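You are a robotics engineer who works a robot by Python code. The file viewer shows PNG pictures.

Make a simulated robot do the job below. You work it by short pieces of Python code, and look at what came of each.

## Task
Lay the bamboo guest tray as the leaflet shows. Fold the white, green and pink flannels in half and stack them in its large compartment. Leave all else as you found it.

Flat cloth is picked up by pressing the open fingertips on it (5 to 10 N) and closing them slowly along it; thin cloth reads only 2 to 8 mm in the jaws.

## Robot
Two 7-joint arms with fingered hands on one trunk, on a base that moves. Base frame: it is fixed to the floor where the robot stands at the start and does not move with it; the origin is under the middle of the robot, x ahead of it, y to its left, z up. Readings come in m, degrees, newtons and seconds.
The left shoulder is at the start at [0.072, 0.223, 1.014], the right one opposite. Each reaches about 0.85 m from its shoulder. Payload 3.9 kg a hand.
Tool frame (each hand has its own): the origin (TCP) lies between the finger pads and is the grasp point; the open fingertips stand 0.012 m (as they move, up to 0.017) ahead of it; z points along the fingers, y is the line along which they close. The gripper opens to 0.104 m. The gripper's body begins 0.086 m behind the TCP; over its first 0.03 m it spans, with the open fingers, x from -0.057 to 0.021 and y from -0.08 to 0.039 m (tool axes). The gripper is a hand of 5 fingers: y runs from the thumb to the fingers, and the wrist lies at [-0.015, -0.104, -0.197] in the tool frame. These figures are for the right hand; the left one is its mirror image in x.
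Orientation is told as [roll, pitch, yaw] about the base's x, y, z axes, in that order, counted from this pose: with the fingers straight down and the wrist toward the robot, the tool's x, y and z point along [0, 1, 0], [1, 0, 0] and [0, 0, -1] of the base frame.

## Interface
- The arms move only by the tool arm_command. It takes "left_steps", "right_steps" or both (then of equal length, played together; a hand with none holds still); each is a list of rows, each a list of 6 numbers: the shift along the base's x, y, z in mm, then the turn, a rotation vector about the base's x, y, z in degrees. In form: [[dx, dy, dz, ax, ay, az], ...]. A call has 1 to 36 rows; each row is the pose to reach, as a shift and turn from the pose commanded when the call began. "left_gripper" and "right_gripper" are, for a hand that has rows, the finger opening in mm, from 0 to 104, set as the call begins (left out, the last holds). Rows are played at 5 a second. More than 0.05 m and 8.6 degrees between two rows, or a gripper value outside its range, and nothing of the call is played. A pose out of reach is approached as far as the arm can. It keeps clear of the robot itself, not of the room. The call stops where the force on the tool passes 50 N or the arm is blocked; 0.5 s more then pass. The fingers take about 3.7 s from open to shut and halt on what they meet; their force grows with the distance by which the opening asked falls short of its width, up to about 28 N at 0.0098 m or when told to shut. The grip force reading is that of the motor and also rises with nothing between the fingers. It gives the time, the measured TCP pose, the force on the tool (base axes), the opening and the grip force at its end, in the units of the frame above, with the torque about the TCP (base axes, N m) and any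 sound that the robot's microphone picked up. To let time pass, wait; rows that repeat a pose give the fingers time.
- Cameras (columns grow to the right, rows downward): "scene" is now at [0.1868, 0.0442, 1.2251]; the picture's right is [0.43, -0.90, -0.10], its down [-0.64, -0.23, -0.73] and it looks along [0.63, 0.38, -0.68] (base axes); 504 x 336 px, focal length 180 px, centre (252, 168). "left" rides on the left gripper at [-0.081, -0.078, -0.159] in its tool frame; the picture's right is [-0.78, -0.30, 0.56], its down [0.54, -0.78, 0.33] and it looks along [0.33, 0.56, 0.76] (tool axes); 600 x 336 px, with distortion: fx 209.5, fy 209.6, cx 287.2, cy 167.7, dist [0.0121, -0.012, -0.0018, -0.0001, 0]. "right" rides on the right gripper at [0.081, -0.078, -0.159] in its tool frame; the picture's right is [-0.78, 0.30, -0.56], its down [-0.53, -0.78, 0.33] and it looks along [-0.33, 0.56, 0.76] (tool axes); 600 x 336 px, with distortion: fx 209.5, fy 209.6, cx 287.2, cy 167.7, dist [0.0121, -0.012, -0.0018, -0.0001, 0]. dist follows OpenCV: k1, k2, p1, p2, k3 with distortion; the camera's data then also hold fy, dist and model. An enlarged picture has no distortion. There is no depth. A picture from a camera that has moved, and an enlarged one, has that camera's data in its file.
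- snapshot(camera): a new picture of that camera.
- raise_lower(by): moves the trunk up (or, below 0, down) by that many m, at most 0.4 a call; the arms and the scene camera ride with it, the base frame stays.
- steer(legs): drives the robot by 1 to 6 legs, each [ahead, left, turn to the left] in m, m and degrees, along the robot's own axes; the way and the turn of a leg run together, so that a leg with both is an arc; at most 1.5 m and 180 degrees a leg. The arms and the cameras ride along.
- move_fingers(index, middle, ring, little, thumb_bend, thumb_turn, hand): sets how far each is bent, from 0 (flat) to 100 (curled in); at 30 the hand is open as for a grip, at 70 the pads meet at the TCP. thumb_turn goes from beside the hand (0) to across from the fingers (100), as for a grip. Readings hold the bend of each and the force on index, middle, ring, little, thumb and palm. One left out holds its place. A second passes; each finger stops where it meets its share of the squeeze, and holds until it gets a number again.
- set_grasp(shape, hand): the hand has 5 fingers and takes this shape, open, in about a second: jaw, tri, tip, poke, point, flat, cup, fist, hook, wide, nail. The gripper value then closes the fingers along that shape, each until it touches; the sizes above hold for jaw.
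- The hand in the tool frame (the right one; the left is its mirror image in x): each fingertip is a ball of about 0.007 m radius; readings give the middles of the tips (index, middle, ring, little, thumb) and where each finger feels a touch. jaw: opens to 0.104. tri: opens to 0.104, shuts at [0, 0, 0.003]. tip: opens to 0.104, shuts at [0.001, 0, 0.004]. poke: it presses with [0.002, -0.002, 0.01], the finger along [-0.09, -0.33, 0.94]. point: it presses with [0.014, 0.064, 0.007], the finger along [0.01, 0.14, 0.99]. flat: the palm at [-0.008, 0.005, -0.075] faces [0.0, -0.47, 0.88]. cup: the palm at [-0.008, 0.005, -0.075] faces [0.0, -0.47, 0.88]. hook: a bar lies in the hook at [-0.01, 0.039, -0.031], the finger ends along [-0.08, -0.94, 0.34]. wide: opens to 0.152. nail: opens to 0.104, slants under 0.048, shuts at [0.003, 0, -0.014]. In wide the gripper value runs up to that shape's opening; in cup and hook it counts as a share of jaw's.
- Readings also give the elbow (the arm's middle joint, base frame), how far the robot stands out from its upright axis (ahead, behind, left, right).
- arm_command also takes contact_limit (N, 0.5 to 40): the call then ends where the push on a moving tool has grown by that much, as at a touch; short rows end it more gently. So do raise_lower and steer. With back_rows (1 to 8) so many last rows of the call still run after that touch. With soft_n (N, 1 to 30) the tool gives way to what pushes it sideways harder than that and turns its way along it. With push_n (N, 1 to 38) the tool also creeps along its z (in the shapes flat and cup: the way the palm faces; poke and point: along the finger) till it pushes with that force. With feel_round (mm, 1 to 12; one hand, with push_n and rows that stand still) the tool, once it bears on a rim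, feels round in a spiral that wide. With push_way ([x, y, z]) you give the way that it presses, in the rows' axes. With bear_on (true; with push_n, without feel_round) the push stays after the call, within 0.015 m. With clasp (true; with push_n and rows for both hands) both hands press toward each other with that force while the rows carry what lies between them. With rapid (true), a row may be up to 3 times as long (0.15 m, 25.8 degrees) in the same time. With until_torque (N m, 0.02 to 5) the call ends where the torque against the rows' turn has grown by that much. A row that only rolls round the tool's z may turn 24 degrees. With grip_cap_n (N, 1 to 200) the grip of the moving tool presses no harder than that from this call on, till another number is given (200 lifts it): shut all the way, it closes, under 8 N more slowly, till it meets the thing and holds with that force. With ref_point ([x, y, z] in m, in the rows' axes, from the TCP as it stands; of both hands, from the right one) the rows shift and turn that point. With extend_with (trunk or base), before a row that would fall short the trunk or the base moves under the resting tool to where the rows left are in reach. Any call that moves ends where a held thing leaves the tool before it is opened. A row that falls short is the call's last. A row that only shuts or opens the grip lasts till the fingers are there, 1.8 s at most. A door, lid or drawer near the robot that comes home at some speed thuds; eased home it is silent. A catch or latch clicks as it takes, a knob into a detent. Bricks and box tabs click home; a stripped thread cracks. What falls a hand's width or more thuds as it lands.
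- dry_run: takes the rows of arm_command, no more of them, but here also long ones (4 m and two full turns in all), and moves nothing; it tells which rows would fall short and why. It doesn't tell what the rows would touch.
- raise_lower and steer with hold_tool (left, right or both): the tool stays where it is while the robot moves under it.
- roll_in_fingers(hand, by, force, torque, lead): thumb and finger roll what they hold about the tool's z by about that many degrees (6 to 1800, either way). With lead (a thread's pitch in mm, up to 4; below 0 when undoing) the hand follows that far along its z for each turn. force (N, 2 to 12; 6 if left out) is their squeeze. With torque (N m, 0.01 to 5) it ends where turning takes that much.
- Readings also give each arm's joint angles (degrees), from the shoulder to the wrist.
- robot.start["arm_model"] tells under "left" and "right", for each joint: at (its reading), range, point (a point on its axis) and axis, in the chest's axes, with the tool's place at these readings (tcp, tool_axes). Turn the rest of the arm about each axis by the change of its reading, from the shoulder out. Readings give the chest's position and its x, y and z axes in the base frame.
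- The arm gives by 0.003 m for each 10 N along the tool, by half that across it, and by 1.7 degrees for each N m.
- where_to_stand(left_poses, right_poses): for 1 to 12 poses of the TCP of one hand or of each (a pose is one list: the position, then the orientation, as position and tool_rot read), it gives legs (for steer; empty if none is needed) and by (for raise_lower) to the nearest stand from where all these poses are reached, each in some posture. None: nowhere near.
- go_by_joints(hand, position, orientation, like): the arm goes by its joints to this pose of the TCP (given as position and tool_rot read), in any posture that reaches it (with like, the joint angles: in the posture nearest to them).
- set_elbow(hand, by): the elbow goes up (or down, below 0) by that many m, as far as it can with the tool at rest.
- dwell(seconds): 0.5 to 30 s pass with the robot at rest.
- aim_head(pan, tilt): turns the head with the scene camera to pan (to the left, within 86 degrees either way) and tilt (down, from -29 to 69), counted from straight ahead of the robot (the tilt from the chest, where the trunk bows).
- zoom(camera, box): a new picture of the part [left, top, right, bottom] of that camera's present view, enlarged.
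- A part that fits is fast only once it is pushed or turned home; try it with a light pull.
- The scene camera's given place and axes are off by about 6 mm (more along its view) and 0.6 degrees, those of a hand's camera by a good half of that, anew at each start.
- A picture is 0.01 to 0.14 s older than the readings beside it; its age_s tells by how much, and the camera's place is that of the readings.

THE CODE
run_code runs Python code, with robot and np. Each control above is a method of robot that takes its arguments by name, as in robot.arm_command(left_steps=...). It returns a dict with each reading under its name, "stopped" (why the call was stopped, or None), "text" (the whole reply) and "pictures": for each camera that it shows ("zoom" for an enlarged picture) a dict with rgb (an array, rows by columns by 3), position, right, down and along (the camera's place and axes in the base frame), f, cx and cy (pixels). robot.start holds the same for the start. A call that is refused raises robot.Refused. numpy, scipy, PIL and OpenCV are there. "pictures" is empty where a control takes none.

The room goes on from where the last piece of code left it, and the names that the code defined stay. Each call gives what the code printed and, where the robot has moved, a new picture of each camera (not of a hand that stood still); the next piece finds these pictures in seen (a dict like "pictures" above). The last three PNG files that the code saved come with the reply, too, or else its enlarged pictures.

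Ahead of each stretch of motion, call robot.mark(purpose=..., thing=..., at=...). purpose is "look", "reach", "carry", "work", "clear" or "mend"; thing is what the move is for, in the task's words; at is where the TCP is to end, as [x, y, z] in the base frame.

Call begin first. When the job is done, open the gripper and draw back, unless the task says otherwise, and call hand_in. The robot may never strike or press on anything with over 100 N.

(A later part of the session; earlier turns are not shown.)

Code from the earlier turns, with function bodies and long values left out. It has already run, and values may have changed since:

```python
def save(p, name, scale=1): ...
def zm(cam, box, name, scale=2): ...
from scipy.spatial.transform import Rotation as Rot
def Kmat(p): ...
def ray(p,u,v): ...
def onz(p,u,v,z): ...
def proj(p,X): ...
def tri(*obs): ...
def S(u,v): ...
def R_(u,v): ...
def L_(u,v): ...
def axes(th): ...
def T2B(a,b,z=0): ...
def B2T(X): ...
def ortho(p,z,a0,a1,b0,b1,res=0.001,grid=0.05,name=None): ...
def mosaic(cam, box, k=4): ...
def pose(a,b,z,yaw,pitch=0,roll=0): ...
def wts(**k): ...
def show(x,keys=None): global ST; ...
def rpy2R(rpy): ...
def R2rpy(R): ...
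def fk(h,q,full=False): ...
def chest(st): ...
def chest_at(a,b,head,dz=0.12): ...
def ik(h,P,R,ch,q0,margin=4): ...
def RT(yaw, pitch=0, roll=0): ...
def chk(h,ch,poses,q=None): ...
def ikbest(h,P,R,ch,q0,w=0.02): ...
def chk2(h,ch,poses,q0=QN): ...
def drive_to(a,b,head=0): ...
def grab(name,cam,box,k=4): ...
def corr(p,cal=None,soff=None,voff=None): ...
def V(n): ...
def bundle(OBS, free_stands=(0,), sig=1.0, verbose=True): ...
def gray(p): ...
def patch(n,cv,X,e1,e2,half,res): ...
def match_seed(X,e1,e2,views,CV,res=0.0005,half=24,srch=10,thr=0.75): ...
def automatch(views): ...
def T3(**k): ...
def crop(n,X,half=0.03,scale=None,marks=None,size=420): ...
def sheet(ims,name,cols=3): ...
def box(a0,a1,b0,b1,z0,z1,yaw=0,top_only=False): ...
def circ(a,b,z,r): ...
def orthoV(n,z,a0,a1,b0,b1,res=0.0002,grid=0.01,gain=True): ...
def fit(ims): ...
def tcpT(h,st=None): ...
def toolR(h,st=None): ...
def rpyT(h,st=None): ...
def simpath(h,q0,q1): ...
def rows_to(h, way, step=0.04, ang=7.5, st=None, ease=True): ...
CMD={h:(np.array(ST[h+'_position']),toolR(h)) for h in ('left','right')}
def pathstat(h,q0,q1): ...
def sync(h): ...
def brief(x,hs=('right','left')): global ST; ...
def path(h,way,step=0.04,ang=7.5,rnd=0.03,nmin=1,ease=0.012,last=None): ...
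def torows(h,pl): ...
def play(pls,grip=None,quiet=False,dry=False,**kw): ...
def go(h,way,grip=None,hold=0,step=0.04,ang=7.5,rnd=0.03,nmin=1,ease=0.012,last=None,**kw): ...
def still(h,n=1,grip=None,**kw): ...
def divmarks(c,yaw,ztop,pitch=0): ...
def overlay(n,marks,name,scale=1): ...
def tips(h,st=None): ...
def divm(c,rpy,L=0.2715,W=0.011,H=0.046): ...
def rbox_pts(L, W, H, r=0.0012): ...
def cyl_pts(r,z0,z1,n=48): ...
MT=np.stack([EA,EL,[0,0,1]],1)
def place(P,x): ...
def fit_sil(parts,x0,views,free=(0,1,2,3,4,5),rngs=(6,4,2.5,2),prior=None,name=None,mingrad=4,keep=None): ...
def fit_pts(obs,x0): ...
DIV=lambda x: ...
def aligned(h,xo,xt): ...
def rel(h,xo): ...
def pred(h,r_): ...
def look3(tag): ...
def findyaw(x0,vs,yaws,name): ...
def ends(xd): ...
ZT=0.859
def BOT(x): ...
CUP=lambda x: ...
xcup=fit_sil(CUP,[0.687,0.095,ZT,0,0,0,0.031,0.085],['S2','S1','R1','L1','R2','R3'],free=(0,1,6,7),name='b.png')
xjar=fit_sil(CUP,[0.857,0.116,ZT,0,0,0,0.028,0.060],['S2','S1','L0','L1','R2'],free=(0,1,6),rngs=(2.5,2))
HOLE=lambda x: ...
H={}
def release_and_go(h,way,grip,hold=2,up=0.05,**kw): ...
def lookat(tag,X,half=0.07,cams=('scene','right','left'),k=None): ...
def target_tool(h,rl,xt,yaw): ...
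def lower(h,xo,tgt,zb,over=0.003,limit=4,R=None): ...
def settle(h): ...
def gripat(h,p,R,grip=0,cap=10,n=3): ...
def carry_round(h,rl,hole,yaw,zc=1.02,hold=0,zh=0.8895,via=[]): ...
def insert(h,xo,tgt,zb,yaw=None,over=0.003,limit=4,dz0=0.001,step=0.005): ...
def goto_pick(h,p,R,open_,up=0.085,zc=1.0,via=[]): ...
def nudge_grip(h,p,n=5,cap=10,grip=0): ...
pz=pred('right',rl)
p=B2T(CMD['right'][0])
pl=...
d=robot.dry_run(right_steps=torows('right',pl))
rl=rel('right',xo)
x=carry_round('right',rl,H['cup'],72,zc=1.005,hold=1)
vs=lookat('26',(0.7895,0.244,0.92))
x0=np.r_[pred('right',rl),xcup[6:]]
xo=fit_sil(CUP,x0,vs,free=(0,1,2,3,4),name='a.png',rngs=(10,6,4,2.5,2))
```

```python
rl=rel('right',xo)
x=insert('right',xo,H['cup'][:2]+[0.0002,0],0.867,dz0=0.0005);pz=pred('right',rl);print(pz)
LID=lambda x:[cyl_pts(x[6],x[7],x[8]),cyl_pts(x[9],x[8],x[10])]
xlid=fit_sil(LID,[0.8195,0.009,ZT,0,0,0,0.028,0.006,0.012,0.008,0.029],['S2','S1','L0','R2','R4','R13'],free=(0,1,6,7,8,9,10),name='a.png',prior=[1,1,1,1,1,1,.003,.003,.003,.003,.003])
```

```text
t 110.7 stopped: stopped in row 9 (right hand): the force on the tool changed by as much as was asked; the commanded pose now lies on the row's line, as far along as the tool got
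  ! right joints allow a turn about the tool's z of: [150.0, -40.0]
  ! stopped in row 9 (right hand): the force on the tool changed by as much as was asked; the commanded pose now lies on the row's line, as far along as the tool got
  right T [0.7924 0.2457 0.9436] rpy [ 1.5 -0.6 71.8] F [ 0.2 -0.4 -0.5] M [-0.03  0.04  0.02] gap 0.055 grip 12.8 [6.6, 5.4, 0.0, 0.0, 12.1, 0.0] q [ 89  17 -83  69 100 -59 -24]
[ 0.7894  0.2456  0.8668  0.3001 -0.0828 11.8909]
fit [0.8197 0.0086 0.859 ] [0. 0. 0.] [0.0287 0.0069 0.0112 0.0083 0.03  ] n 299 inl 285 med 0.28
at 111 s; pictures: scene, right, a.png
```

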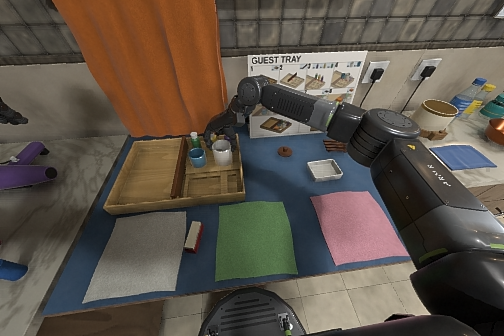

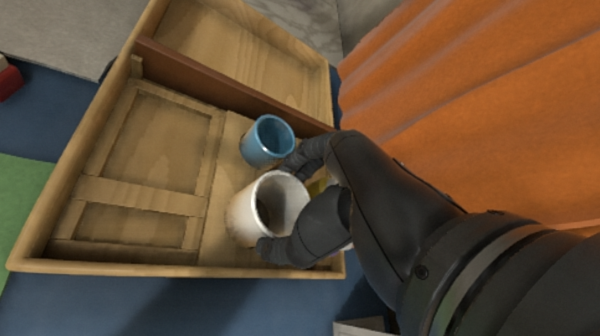

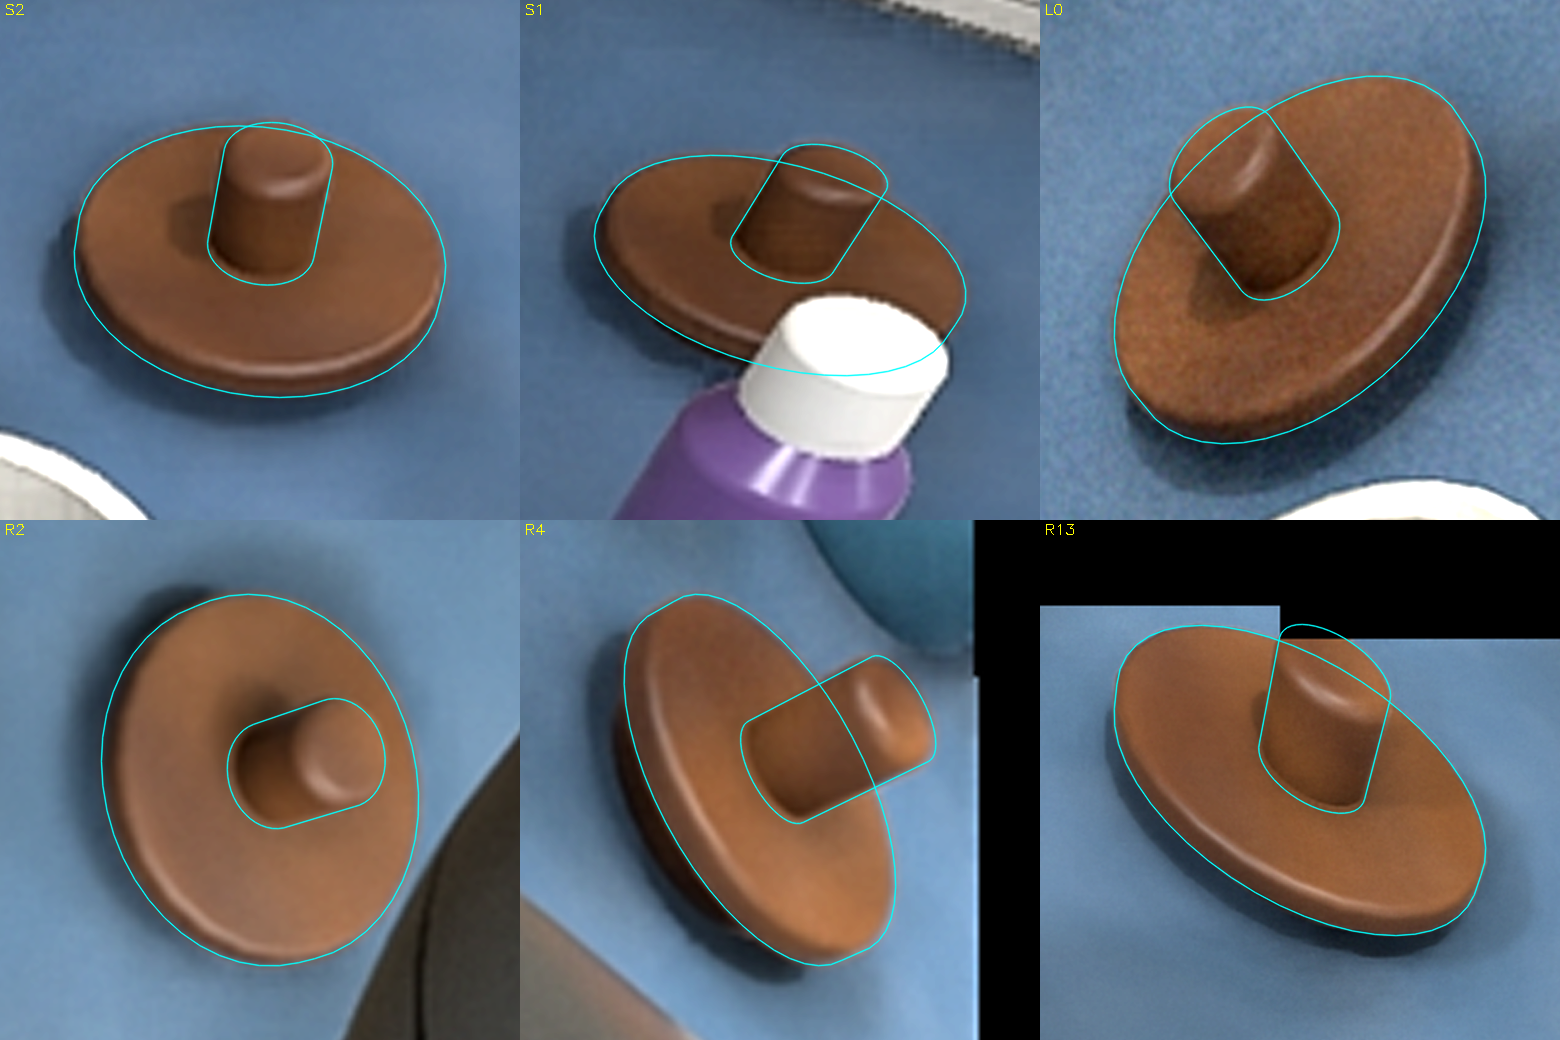

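```python
robot.mark(purpose='clear',thing='white cup',at=T2B(0.792,0.246,1.0).tolist())
x=still('right',1,grip=74,quiet=True)
robot.mark(purpose='reach',thing='lid of the blue jar',at=T2B(xlid[0],xlid[1],ZT+0.027).tolist())
p=B2T(CMD['right'][0])
pl=path('right',[(p+[0,0,0.055],CMD['right'][1]),((0.81,0.09,0.995),RT(55)),((xlid[0]+0.0008,xlid[1]+0.0008,0.96),RT(45)),((xlid[0]+0.0008,xlid[1]+0.0008,ZT+0.027),RT(45))],step=0.045,rnd=0.03,ease=0.014,last=0.006)
d=robot.dry_run(right_steps=torows('right',pl));assert 'every row is in reach' in d['text']
x=play({'right':pl[:3]},quiet=True) if False else None
# keep the fingers wide until they are above the cup's rim, so the opening is set in a second part
k=next(i for i,(q,_) in enumerate(pl) if q[2]>0.975)+1
x=play({'right':pl[:k]},quiet=True)
x=play({'right':pl[k:]},{'right':36});print(x['right_fingertips'])
vs=lookat('27',(xlid[0],xlid[1],0.875),cams=('scene','right'),half=0.05)
xl=fit_sil(LID,xlid,vs,free=(0,1),rngs=(4,2.5,2),name='a.png');
```

```text
t 112.3 stopped: None
  ! right joints allow a turn about the tool's z of: [150.0, -40.0]
t 113.2 stopped: None
  ! right joints allow a turn about the tool's z of: [150.0, -40.0]
t 115.9 stopped: None
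  ! right joints allow a turn about the tool's z of: [170.0, -70.0]
  right T [0.8203 0.0082 0.8855] rpy [ 0.3  0.  45.1] F [-0.   0.1  0. ] M [-0.02 -0.   -0.01] gap 0.0363 grip 0.1 [0.0, 0.0, 0.0, 0.0, 0.0, 0.0] q [ 84  46 -86  79  93 -50 -15]
[[0.0093, 0.0249, 0.0039], [-0.0082, 0.0244, 0.0037], [-0.0245, -0.0069, -0.055], [-0.0365, -0.0074, -0.0624], [-0.0002, -0.0253, 0.0023]]
fit [0.82   0.0086 0.859 ] [0. 0. 0.] [0.0287 0.0069 0.0112 0.0083 0.03  ] n 119 inl 99 med 0.39
at 116 s; pictures: scene, right, a.png
```

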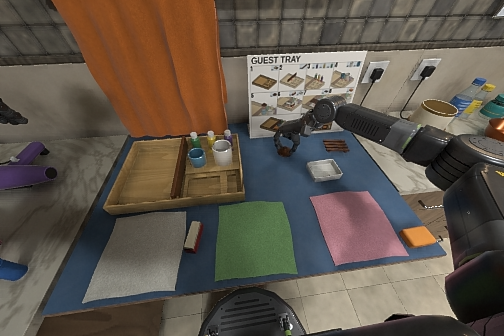

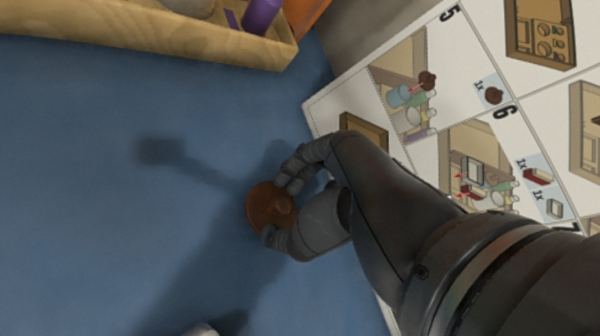

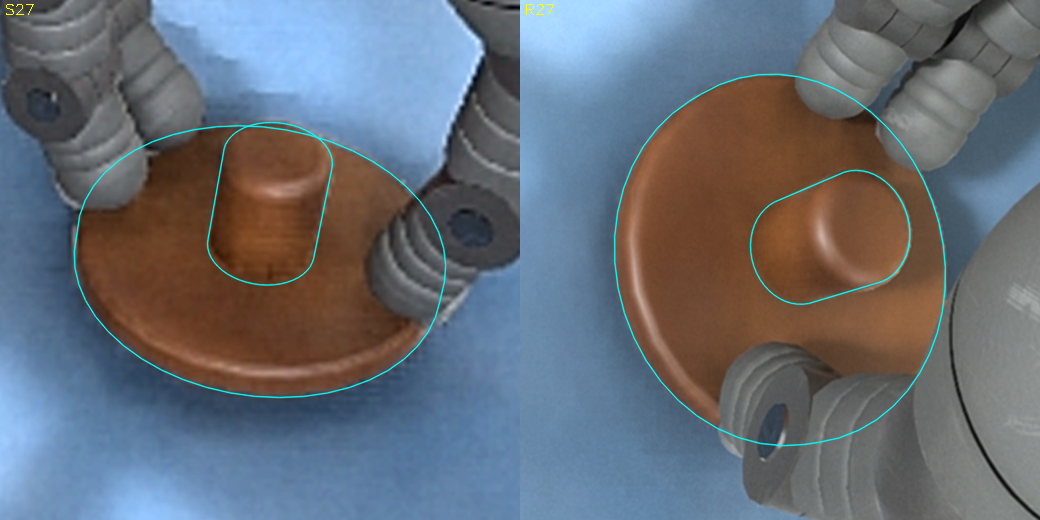

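```python
vs=lookat('28',(0.79,0.29,0.91),cams=('scene','left'),half=0.09)
xj=fit_sil(CUP,[0.7897,0.334,0.867,0,0,0,*xjar[6:]],vs,free=(0,1),rngs=(4,2.5,2),name='b.png',keep=lambda n,k,P:P[2]>0.02)
robot.mark(purpose='carry',thing='lid of the blue jar',at=T2B(0.79,0.334,0.947).tolist())
x=still('right',2,grip=0,grip_cap_n=8);print(x['right_fingertips'])
vs=lookat('29',(xlid[0],xlid[1],0.875),cams=('scene','right'),half=0.05)
xo=fit_sil(LID,xl,vs,free=(0,1,2,3,4),rngs=(10,6,4,2.5,2),name='a.png');
rl=rel('right',xo);print(rl[0])
```

```text
fit [0.7901 0.3329 0.867 ] [0. 0. 0.] [0.0278 0.06  ] n 93 inl 79 med 0.33
t 118.3 stopped: None
  ! right joints allow a turn about the tool's z of: [170.0, -70.0]
  right T [0.8202 0.0081 0.8855] rpy [ 0.3  0.  45.1] F [-0.   0.2  0. ] M [-0.03  0.01  0.01] gap 0.0086 grip 6.2 [3.6, 3.2, 0.0, 0.0, 6.2, 0.1] q [ 84  46 -86  79  93 -50 -15]
[[0.0103, 0.0079, 0.0038], [-0.0092, 0.011, 0.0029], [-0.0254, -0.0067, -0.0618], [-0.0364, -0.0075, -0.068], [0.0002, -0.0156, 0.0026]]
fit [0.8202 0.0072 0.8595] [-0.73  0.11  0.  ] [0.0287 0.0069 0.0112 0.0083 0.03  ] n 117 inl 99 med 0.25
[-0.0008 -0.0007  0.026 ]
at 118 s; pictures: scene, right, b.png, a.png
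```

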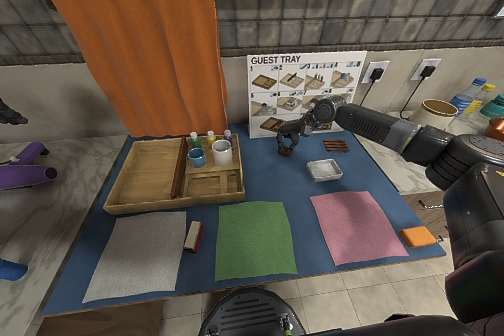

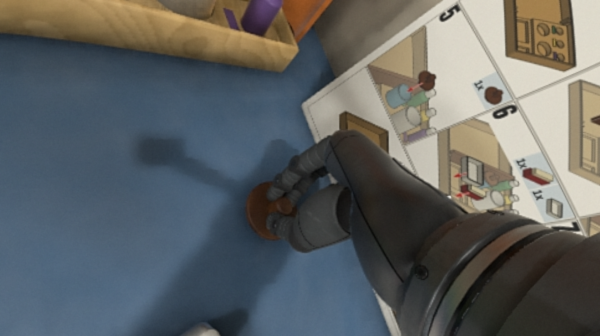

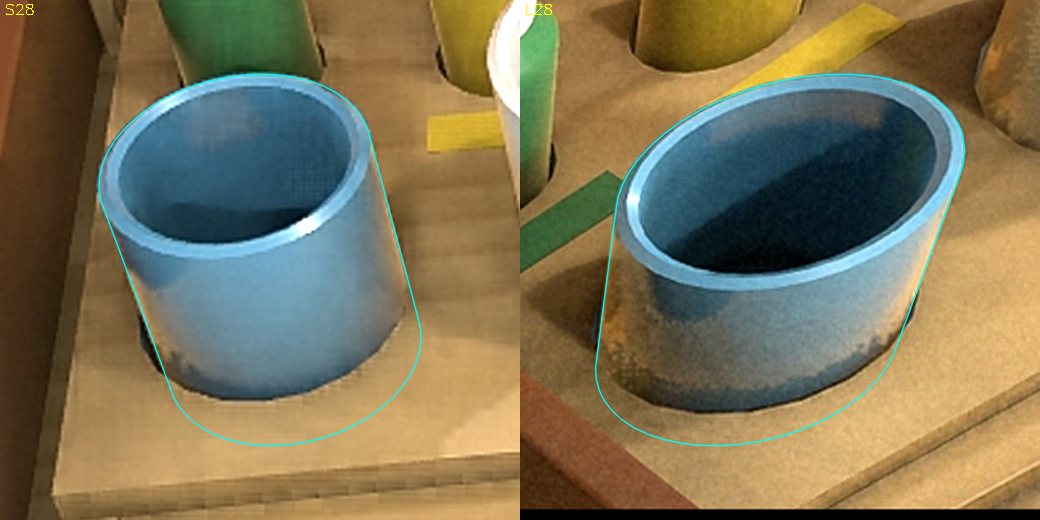

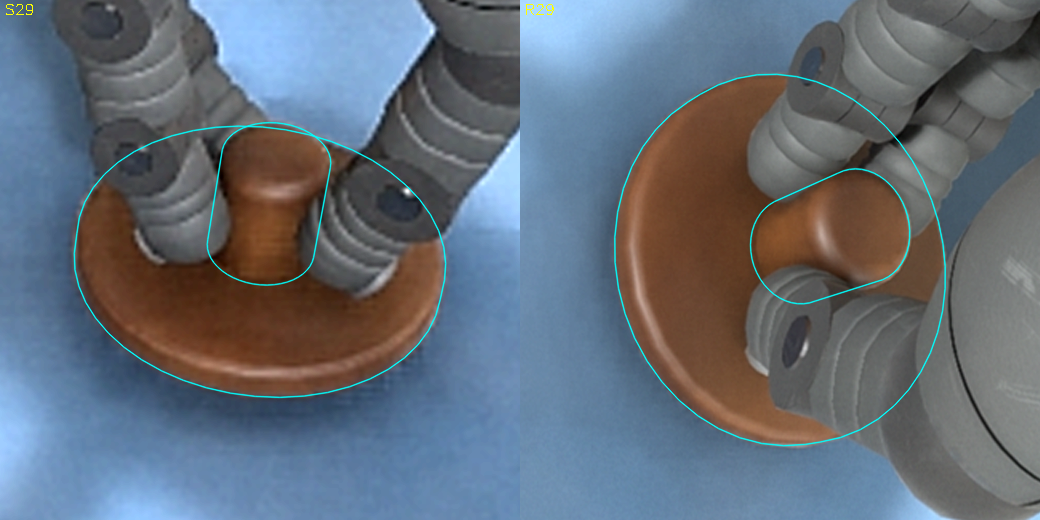

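```python
x=carry_round('right',rl,xj,45,zc=1.005,hold=0,zh=0.932)
vs=lookat('30',(0.79,0.333,0.94),half=0.06);x0=np.r_[pred('right',rl),xlid[6:]];print(x0)
xo=fit_sil(LID,x0,vs,free=(0,1,2,3,4),name='a.png',rngs=(10,6,4,2.5,2))
```

```text
t 122.1 stopped: None
  ! right joints allow a turn about the tool's z of: [90.0, -60.0]
  right T [0.7898 0.3331 0.957 ] rpy [ 0.9 -0.3 45.1] F [-0.  -0.1 -0.3] M [0.01 0.   0.01] gap 0.0094 grip 8.4 [4.2, 4.3, 0.0, 0.0, 7.6, 0.1] q [ 95   6 -91  71  78 -54  25]
[[0.0085, 0.0081, 0.0033], [-0.0087, 0.0096, 0.0025], [-0.025, -0.0045, -0.0658], [-0.0369, -0.0061, -0.0704], [-0.0005, -0.0143, 0.0031]]
[ 0.7897  0.3325  0.931  -0.0933  0.3228  0.004   0.0287  0.0069  0.0112  0.0083  0.03  ]
fit [0.7896 0.3322 0.932 ] [0.06 0.3  0.  ] [0.0287 0.0069 0.0112 0.0083 0.03  ] n 218 inl 170 med 0.42
at 122 s; pictures: scene, right, a.png
```

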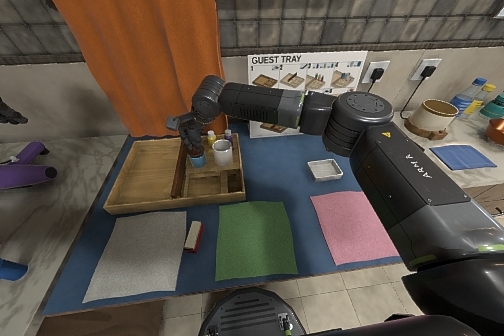

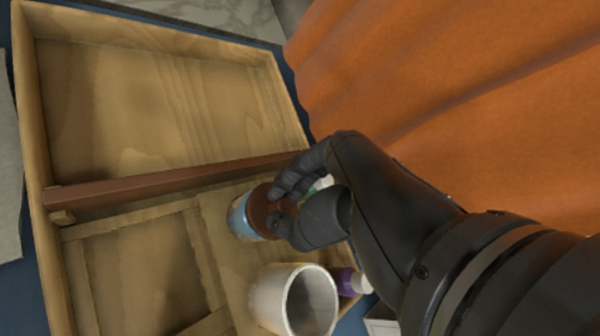

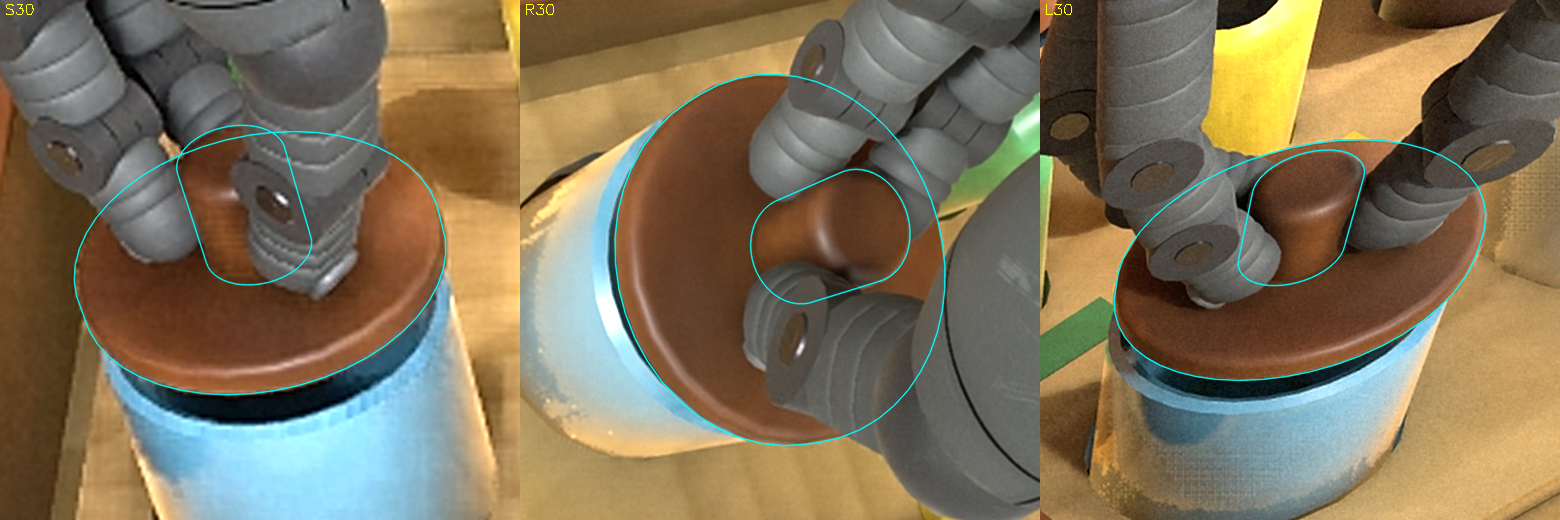

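```python
rl=rel('right',xo)
x=insert('right',xo,xj[:2],0.9205,limit=3,step=0.004);pz=pred('right',rl);print(pz)
vs=lookat('31',(0.79,0.333,0.93),half=0.06)
xo=fit_sil(LID,np.r_[pz,xlid[6:]],vs,free=(0,1,2,3,4),name='a.png',rngs=(6,4,2.5,2))
def rrect(L,W,r,z,n=6):
    return np.array([[sx*(L/2-r)+r*np.cos(t0+t),sy*(W/2-r)+r*np.sin(t0+t),z] for sx,sy,t0 in [(1,1,0),(-1,1,np.pi/2),(-1,-1,np.pi),(1,-1,1.5*np.pi)] for t in np.linspace(0,np.pi/2,n)])
DISH=lambda x:[np.vstack([rrect(x[6]-0.003,x[7]-0.003,0.005,0),rrect(x[6],x[7],0.0065,0.002),rrect(x[6],x[7],0.0065,x[8]-0.001),rrect(x[6]-0.002,x[7]-0.002,0.0055,x[8])])]
xdish=fit_sil(DISH,[0.705,-0.102,ZT,0,0,1.5,0.076,0.102,0.025],['S2','S1','L0','L1','R0','R13'],free=(0,1,5,6,7,8),name='b.png',rngs=(14,10,6,4,2.5,2))
BR=lambda x:[rbox_pts(x[6],x[7],x[8],0.003)+[0,0,x[8]/2],rbox_pts(x[9],x[10],x[11]-x[8],0.001)+[0,0,(x[8]+x[11])/2]]
xbr=fit_sil(BR,[0.5247,0.331,ZT,0,0,-11.5,0.075,0.028,0.022,0.068,0.022,0.034],['S2','S1','S0','R2','R3','L1'],free=(0,1,5,6,7,8,9,10,11),name='c.png',rngs=(8,6,4,2.5,2),prior=[1,1,1,1,1,5]+[.004]*6)
```

```text
t 123.7 stopped: None
  ! right joints allow a turn about the tool's z of: [90.0, -60.0]
  right T [0.7902 0.3338 0.9448] rpy [ 0.5 -0.7 45.1] F [ 0.5 -0.2  2. ] M [-0.01  0.04  0.02] gap 0.0094 grip 7.9 [4.3, 4.8, 0.0, 0.0, 8.5, 0.0] q [ 94   6 -92  71  76 -53  26]
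[ 0.7903  0.3329  0.9198  0.0565 -0.2664  0.0005]
fit [0.7902 0.3328 0.92  ] [-0.1   0.44  0.  ] [0.0287 0.0069 0.0112 0.0083 0.03  ] n 231 inl 206 med 0.30
fit [ 0.705  -0.1021  0.859 ] [0.   0.   2.86] [0.0752 0.1015 0.0254] n 909 inl 838 med 0.28
fit [0.5242 0.3316 0.859 ] [  0.     0.   -12.34] [0.0759 0.0283 0.0238 0.0683 0.0219 0.0358] n 421 inl 414 med 0.16
at 124 s; pictures: scene, right, a.png, b.png, c.png
```

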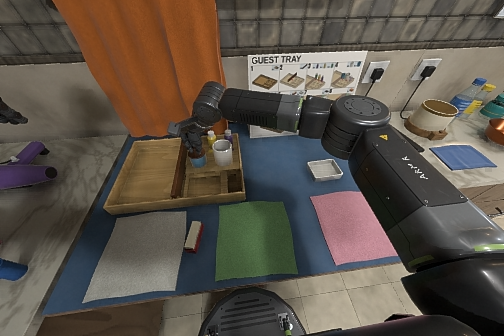

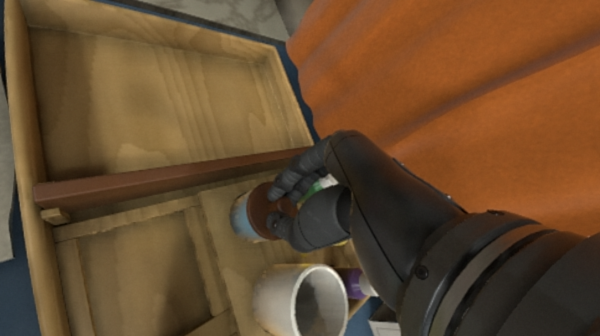

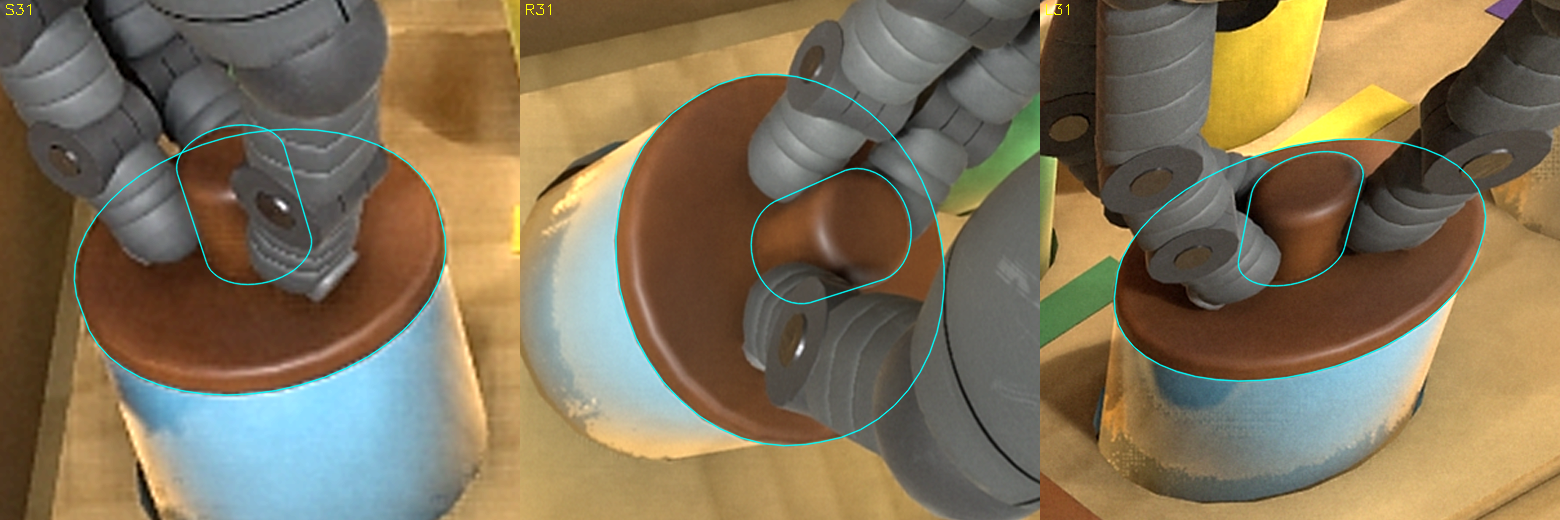

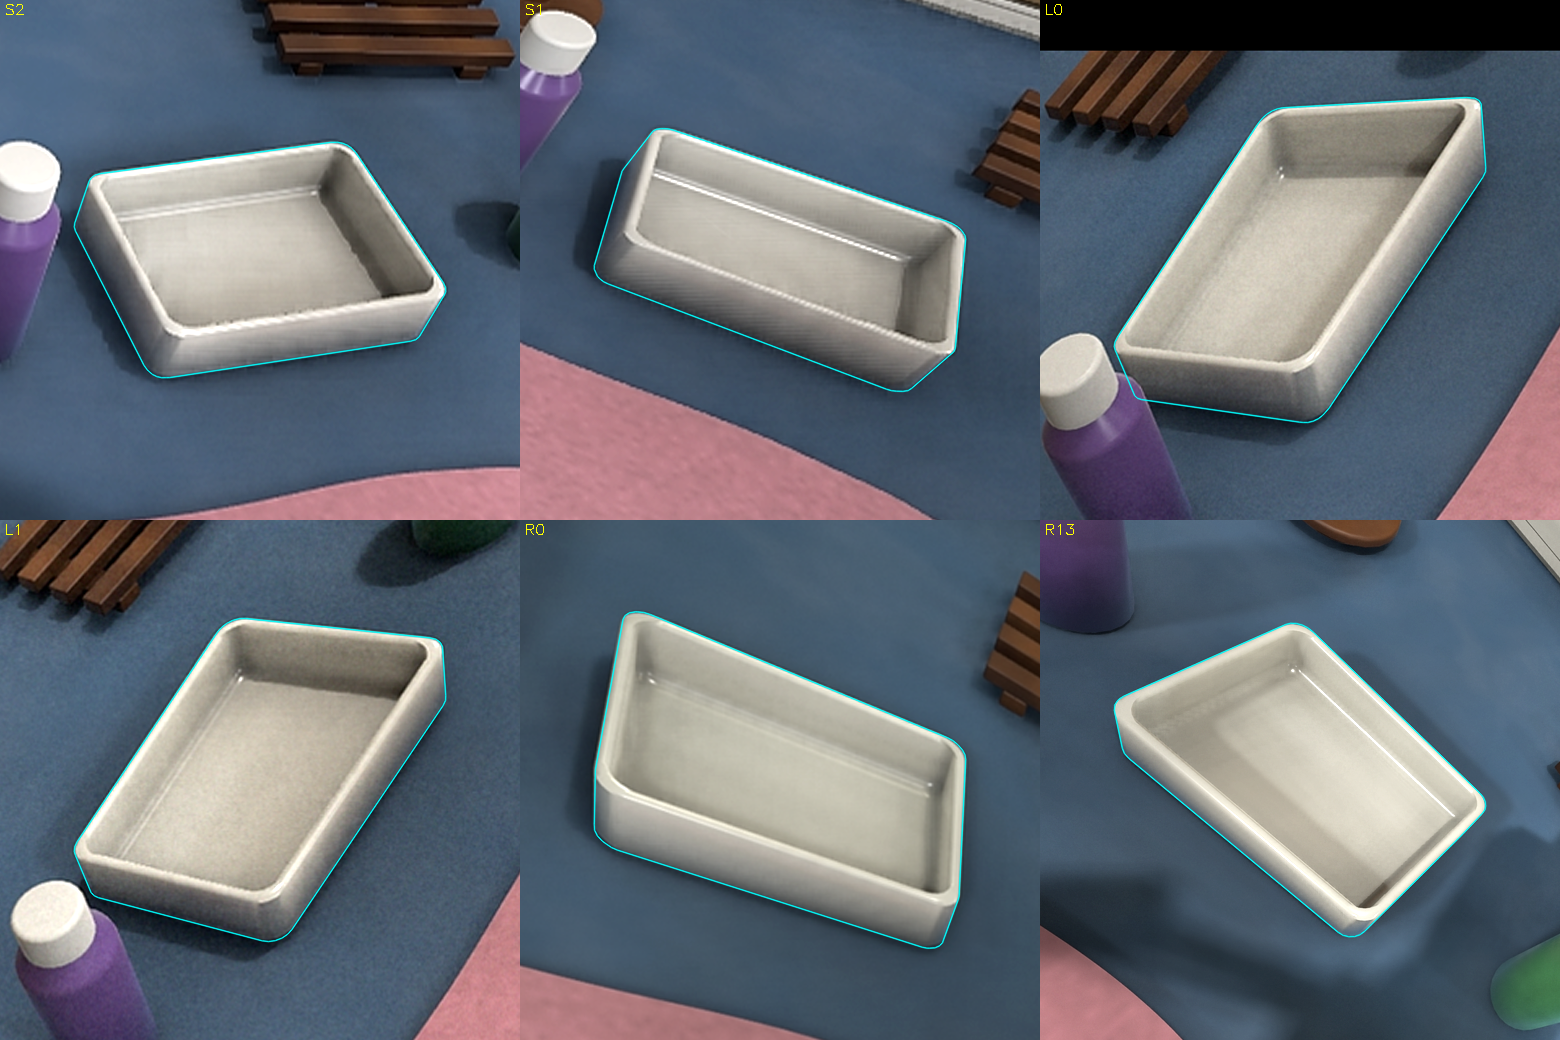

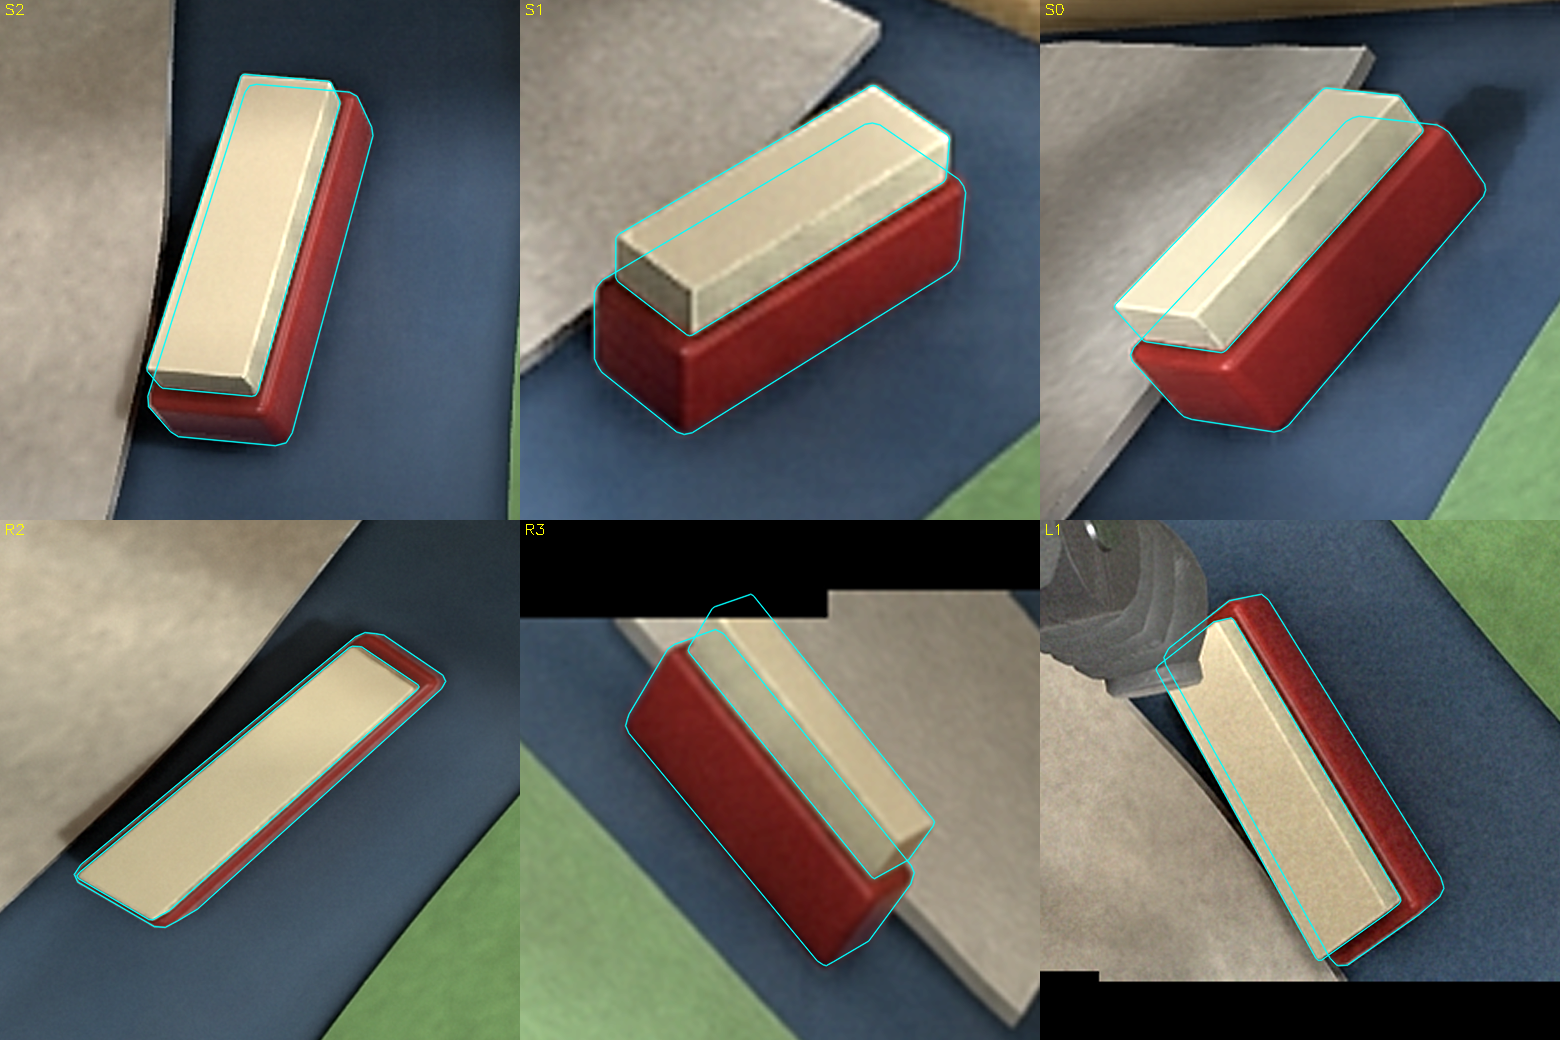

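```python
robot.mark(purpose='clear',thing='lid of the blue jar',at=T2B(0.79,0.334,1.0).tolist())
x=still('right',1,grip=28,quiet=True)
dy=xdish[5];Rd=RT(90+dy,-1)
pd=np.array([xdish[0]-0.008*np.cos(np.radians(dy)),xdish[1]-0.008*np.sin(np.radians(dy)),ZT+0.021])
robot.mark(purpose='reach',thing='soap dish',at=T2B(*pd).tolist())
p=B2T(CMD['right'][0])
pl=path('right',[(p+[0,0,0.05],CMD['right'][1]),((0.73,0.08,0.995),RT(70)),(pd+[0,0,0.07],Rd)],step=0.045,rnd=0.03,ease=0.014,last=0.012)
d=robot.dry_run(right_steps=torows('right',pl));assert 'every row is in reach' in d['text']
x=play({'right':pl},{'right':100})
x=robot.set_grasp(shape='wide',hand='right');brief(x,('right',));print(x['right_fingertips'])
x=go('right',[(pd,Rd)],grip=116,step=0.016,ease=0.006,last=0.004);print(x['right_fingertips'])
vs=lookat('32',(xdish[0],xdish[1],0.875),cams=('scene','right'),half=0.09)
fit_sil(DISH,xdish,vs,free=(0,1,5),rngs=(4,2.5,2),name='a.png');print(tips('right'))
```

```text
t 125.3 stopped: None
  ! right joints allow a turn about the tool's z of: [90.0, -60.0]
t 128.6 stopped: None
  ! right joints allow a turn about the tool's z of: [220.0, -110.0]
  right T [ 0.6967 -0.1044  0.9502] rpy [ 0.  -1.  92.8] F [-0.   0.2 -0.1] M [-0.04 -0.    0.01] gap 0.0983 grip 0.2 [0.0, 0.0, 0.0, 0.0, 0.1, 0.1] q [ 83  62 -75  82 121 -84 -74]
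t 129.5 stopped: None
  right T [ 0.6968 -0.1039  0.9503] rpy [ 0.1 -0.9 92.7] F [-0.1  0.5 -0.1] M [-0.05 -0.01  0.01] gap 0.1486 grip 0.0 [0.0, 0.0, 0.0, 0.0, 0.0, 0.0] q [ 83  62 -75  82 121 -84 -74]
[[0.0062, 0.0822, -0.0129], [-0.0115, 0.082, -0.0118], [-0.0296, 0.0751, -0.0127], [-0.0462, 0.0688, -0.029], [-0.0005, -0.0838, -0.0147]]
t 131.3 stopped: None
  ! right joints allow a turn about the tool's z of: [220.0, -110.0]
  right T [ 0.6964 -0.1039  0.8798] rpy [ 0.1 -0.9 92.7] F [0.1 0.3 0.1] M [-0.05  0.01  0.02] gap 0.1162 grip 0.0 [0.0, 0.0, 0.1, 0.1, 0.0, 0.1] q [ 76  61 -78  80 120 -77 -80]
[[0.0054, 0.064, -0.0014], [-0.011, 0.0654, 0.0017], [-0.0271, 0.0647, -0.0033], [-0.0433, 0.062, -0.0217], [0.0001, -0.0655, -0.0022]]
fit [ 0.7052 -0.1017  0.859 ] [0.  0.  2.9] [0.0752 0.1015 0.0254] n 229 inl 197 med 0.25
[array([ 0.688 , -0.0403,  0.8822]), array([ 0.7043, -0.0381,  0.8791]), array([ 0.7205, -0.0381,  0.8841]), array([ 0.7368, -0.0403,  0.9024]), array([ 0.6994, -0.1694,  0.881 ])]
at 131 s; pictures: scene, right, a.png
```

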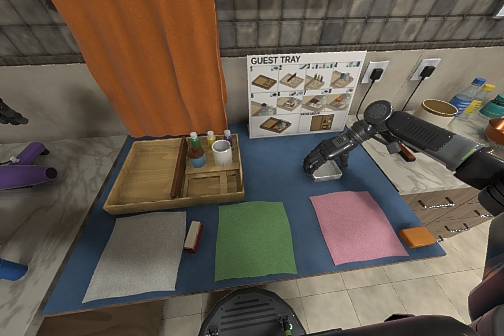

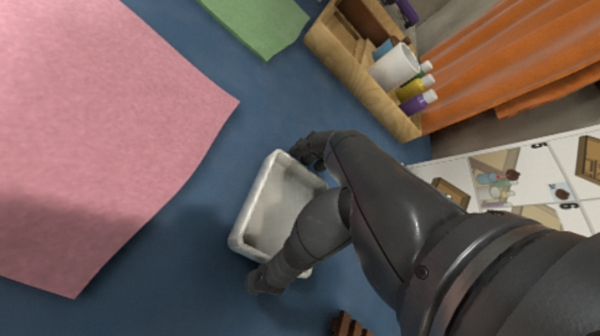

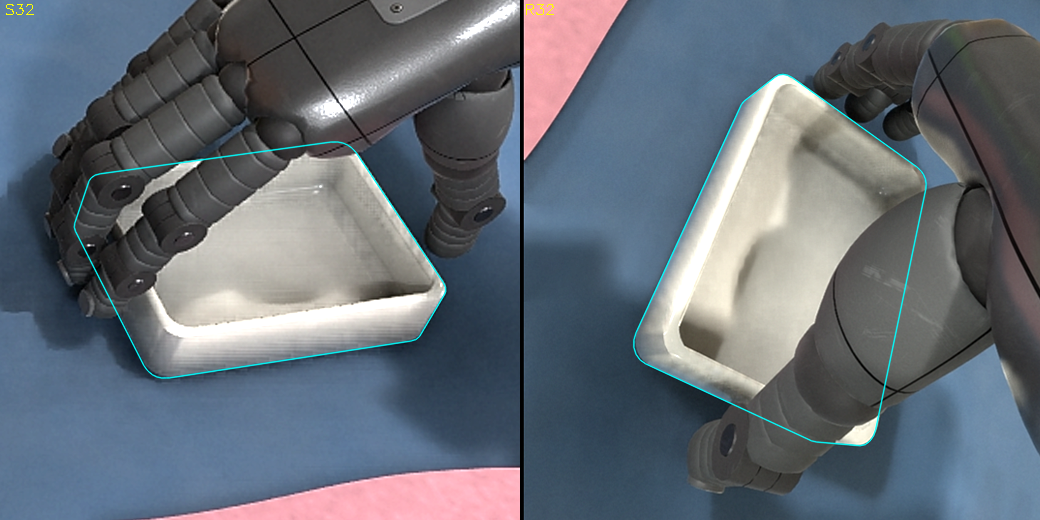

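```python
robot.mark(purpose='carry',thing='soap dish',at=T2B(0.678,0.312,0.888).tolist())
x=nudge_grip('right',(0.697,-0.1021,0.8797),n=6,cap=14);print(x['right_fingertips'])
vs=lookat('33',(xdish[0],xdish[1],0.875),cams=('scene','right'),half=0.09)
xo=fit_sil(DISH,xdish,vs,free=(0,1,2,3,4,5),rngs=(8,6,4,2.5,2),name='a.png');print(tips('right'))
rl=rel('right',xo)
POCK=lambda x:[rrect(x[6],x[7],0.0002,0,2)]
sheet(fit([orthoV(n,0.876,0.63,0.745,0.19,0.39,0.00025) for n in ('R2','L2')]),'b.png',2)
```

```text
t 132.7 stopped: None
  ! right joints allow a turn about the tool's z of: [220.0, -110.0]
  right T [ 0.6973 -0.1028  0.8809] rpy [ 0.1 -0.7 92.8] F [ 0.5 -0.8  1.9] M [-0.11  0.06  0.08] gap 0.1014 grip 13.8 [8.0, 4.6, 1.7, 0.0, 15.2, 0.1] q [ 77  61 -78  80 120 -77 -80]
[[0.0069, 0.058, 0.0022], [-0.0107, 0.0552, 0.0044], [-0.0281, 0.0572, -0.0004], [-0.0429, 0.0518, -0.0174], [0.0009, -0.0579, 0.002]]
fit [ 0.7053 -0.1015  0.8592] [-0.45  0.16  2.39] [0.0752 0.1015 0.0254] n 241 inl 210 med 0.21
[array([ 0.6876, -0.0452,  0.8794]), array([ 0.7053, -0.0471,  0.8772]), array([ 0.7226, -0.0443,  0.8819]), array([ 0.7377, -0.0492,  0.8989]), array([ 0.6992, -0.1606,  0.8782])]
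at 133 s; pictures: scene, right, a.png, b.png
```

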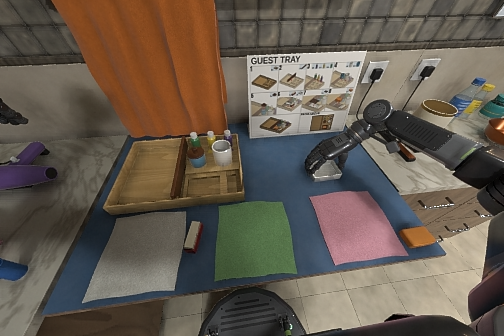

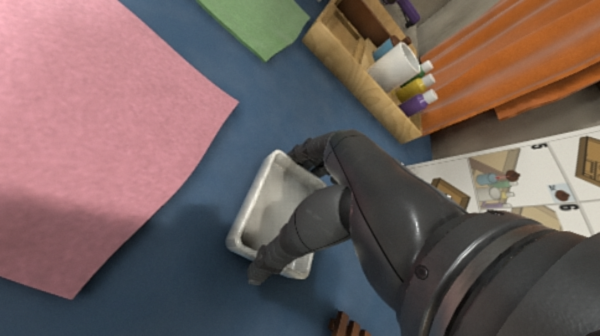

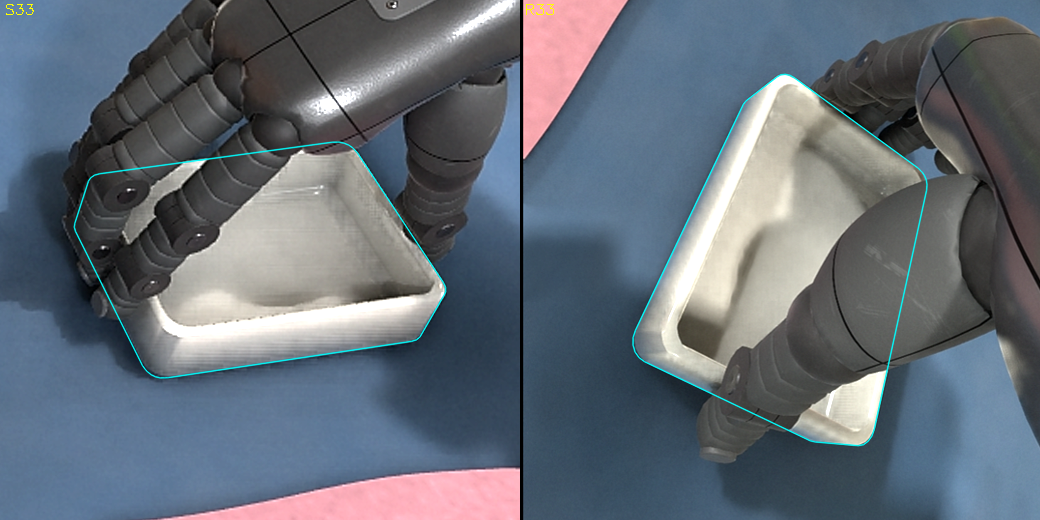

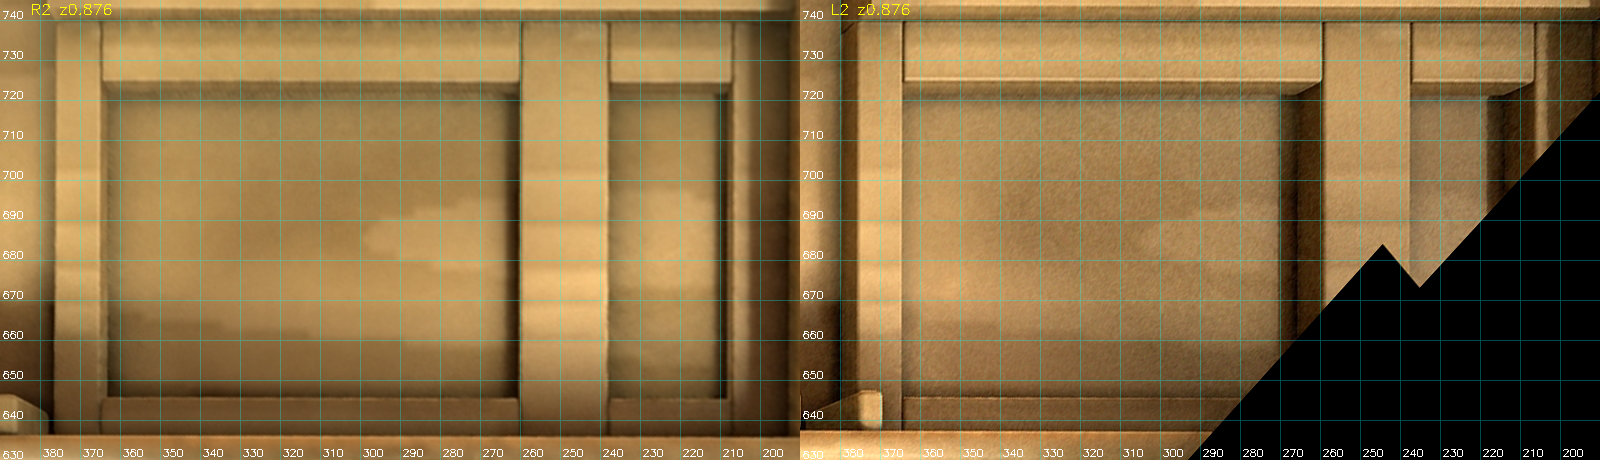

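```python
def tool_for(rl,xt):
    Ro=MT@Rot.from_euler('xyz',xt[3:6],degrees=True).as_matrix();R=Ro@rl[1].T
    return B2T(T2B(*xt[:3])-R@rl[0]),R
DP=np.array([0.6854,0.3121]);BP=np.array([0.6854,0.2222])
hp,hR=tool_for(rl,[*DP,0.882,0,0,-0.2]);print(hp,R2rpy(MT.T@hR));p=tcpT('right')
way=[((p[0],p[1],0.96),CMD['right'][1]),((hp[0],hp[1]-0.003,0.96),hR),(hp+[0,0,0.015],hR),(hp,hR)]
pl=path('right',way,step=0.04,rnd=0.035,ease=0.008,last=0.006)
d=robot.dry_run(right_steps=torows('right',pl));assert 'every row is in reach' in d['text']
x=play({'right':pl});print(x['right_fingertips'])
vs=lookat('34',(*DP,0.895),half=0.09);x0=np.r_[pred('right',rl),xdish[6:]];print(x0)
xo=fit_sil(DISH,x0,vs,name='a.png',rngs=(10,6,4,2.5,2));print(tips('right'))
```

```text
[0.6773 0.311  0.9037] [-0.0652 -1.1494 90.2111]
t 136.9 stopped: None
  ! right joints allow a turn about the tool's z of: [180.0, -90.0]
  right T [0.6772 0.3108 0.9035] rpy [-0.1 -1.1 90.2] F [ 0.2  0.  -0.7] M [-0.04  0.05  0.02] gap 0.1022 grip 14.4 [7.5, 4.9, 2.4, 0.0, 14.1, 0.0] q [ 85  16 -87  86  96 -55 -24]
[[0.0069, 0.058, 0.0022], [-0.0107, 0.0552, 0.0044], [-0.0281, 0.0572, -0.0004], [-0.0429, 0.0521, -0.016], [0.0009, -0.0579, 0.002]]
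[ 0.6854  0.3119  0.8818 -0.0491 -0.0352 -0.2117  0.0752  0.1015  0.0254]
fit [0.685  0.311  0.8829] [-1.28 -0.17 -0.11] [0.0752 0.1015 0.0254] n 367 inl 262 med 0.46
[array([0.6701, 0.3689, 0.9024]), array([0.6877, 0.3662, 0.9002]), array([0.7051, 0.3681, 0.905 ]), array([0.7199, 0.3628, 0.9206]), array([0.6765, 0.253 , 0.9004])]
at 137 s; pictures: scene, right, a.png
```

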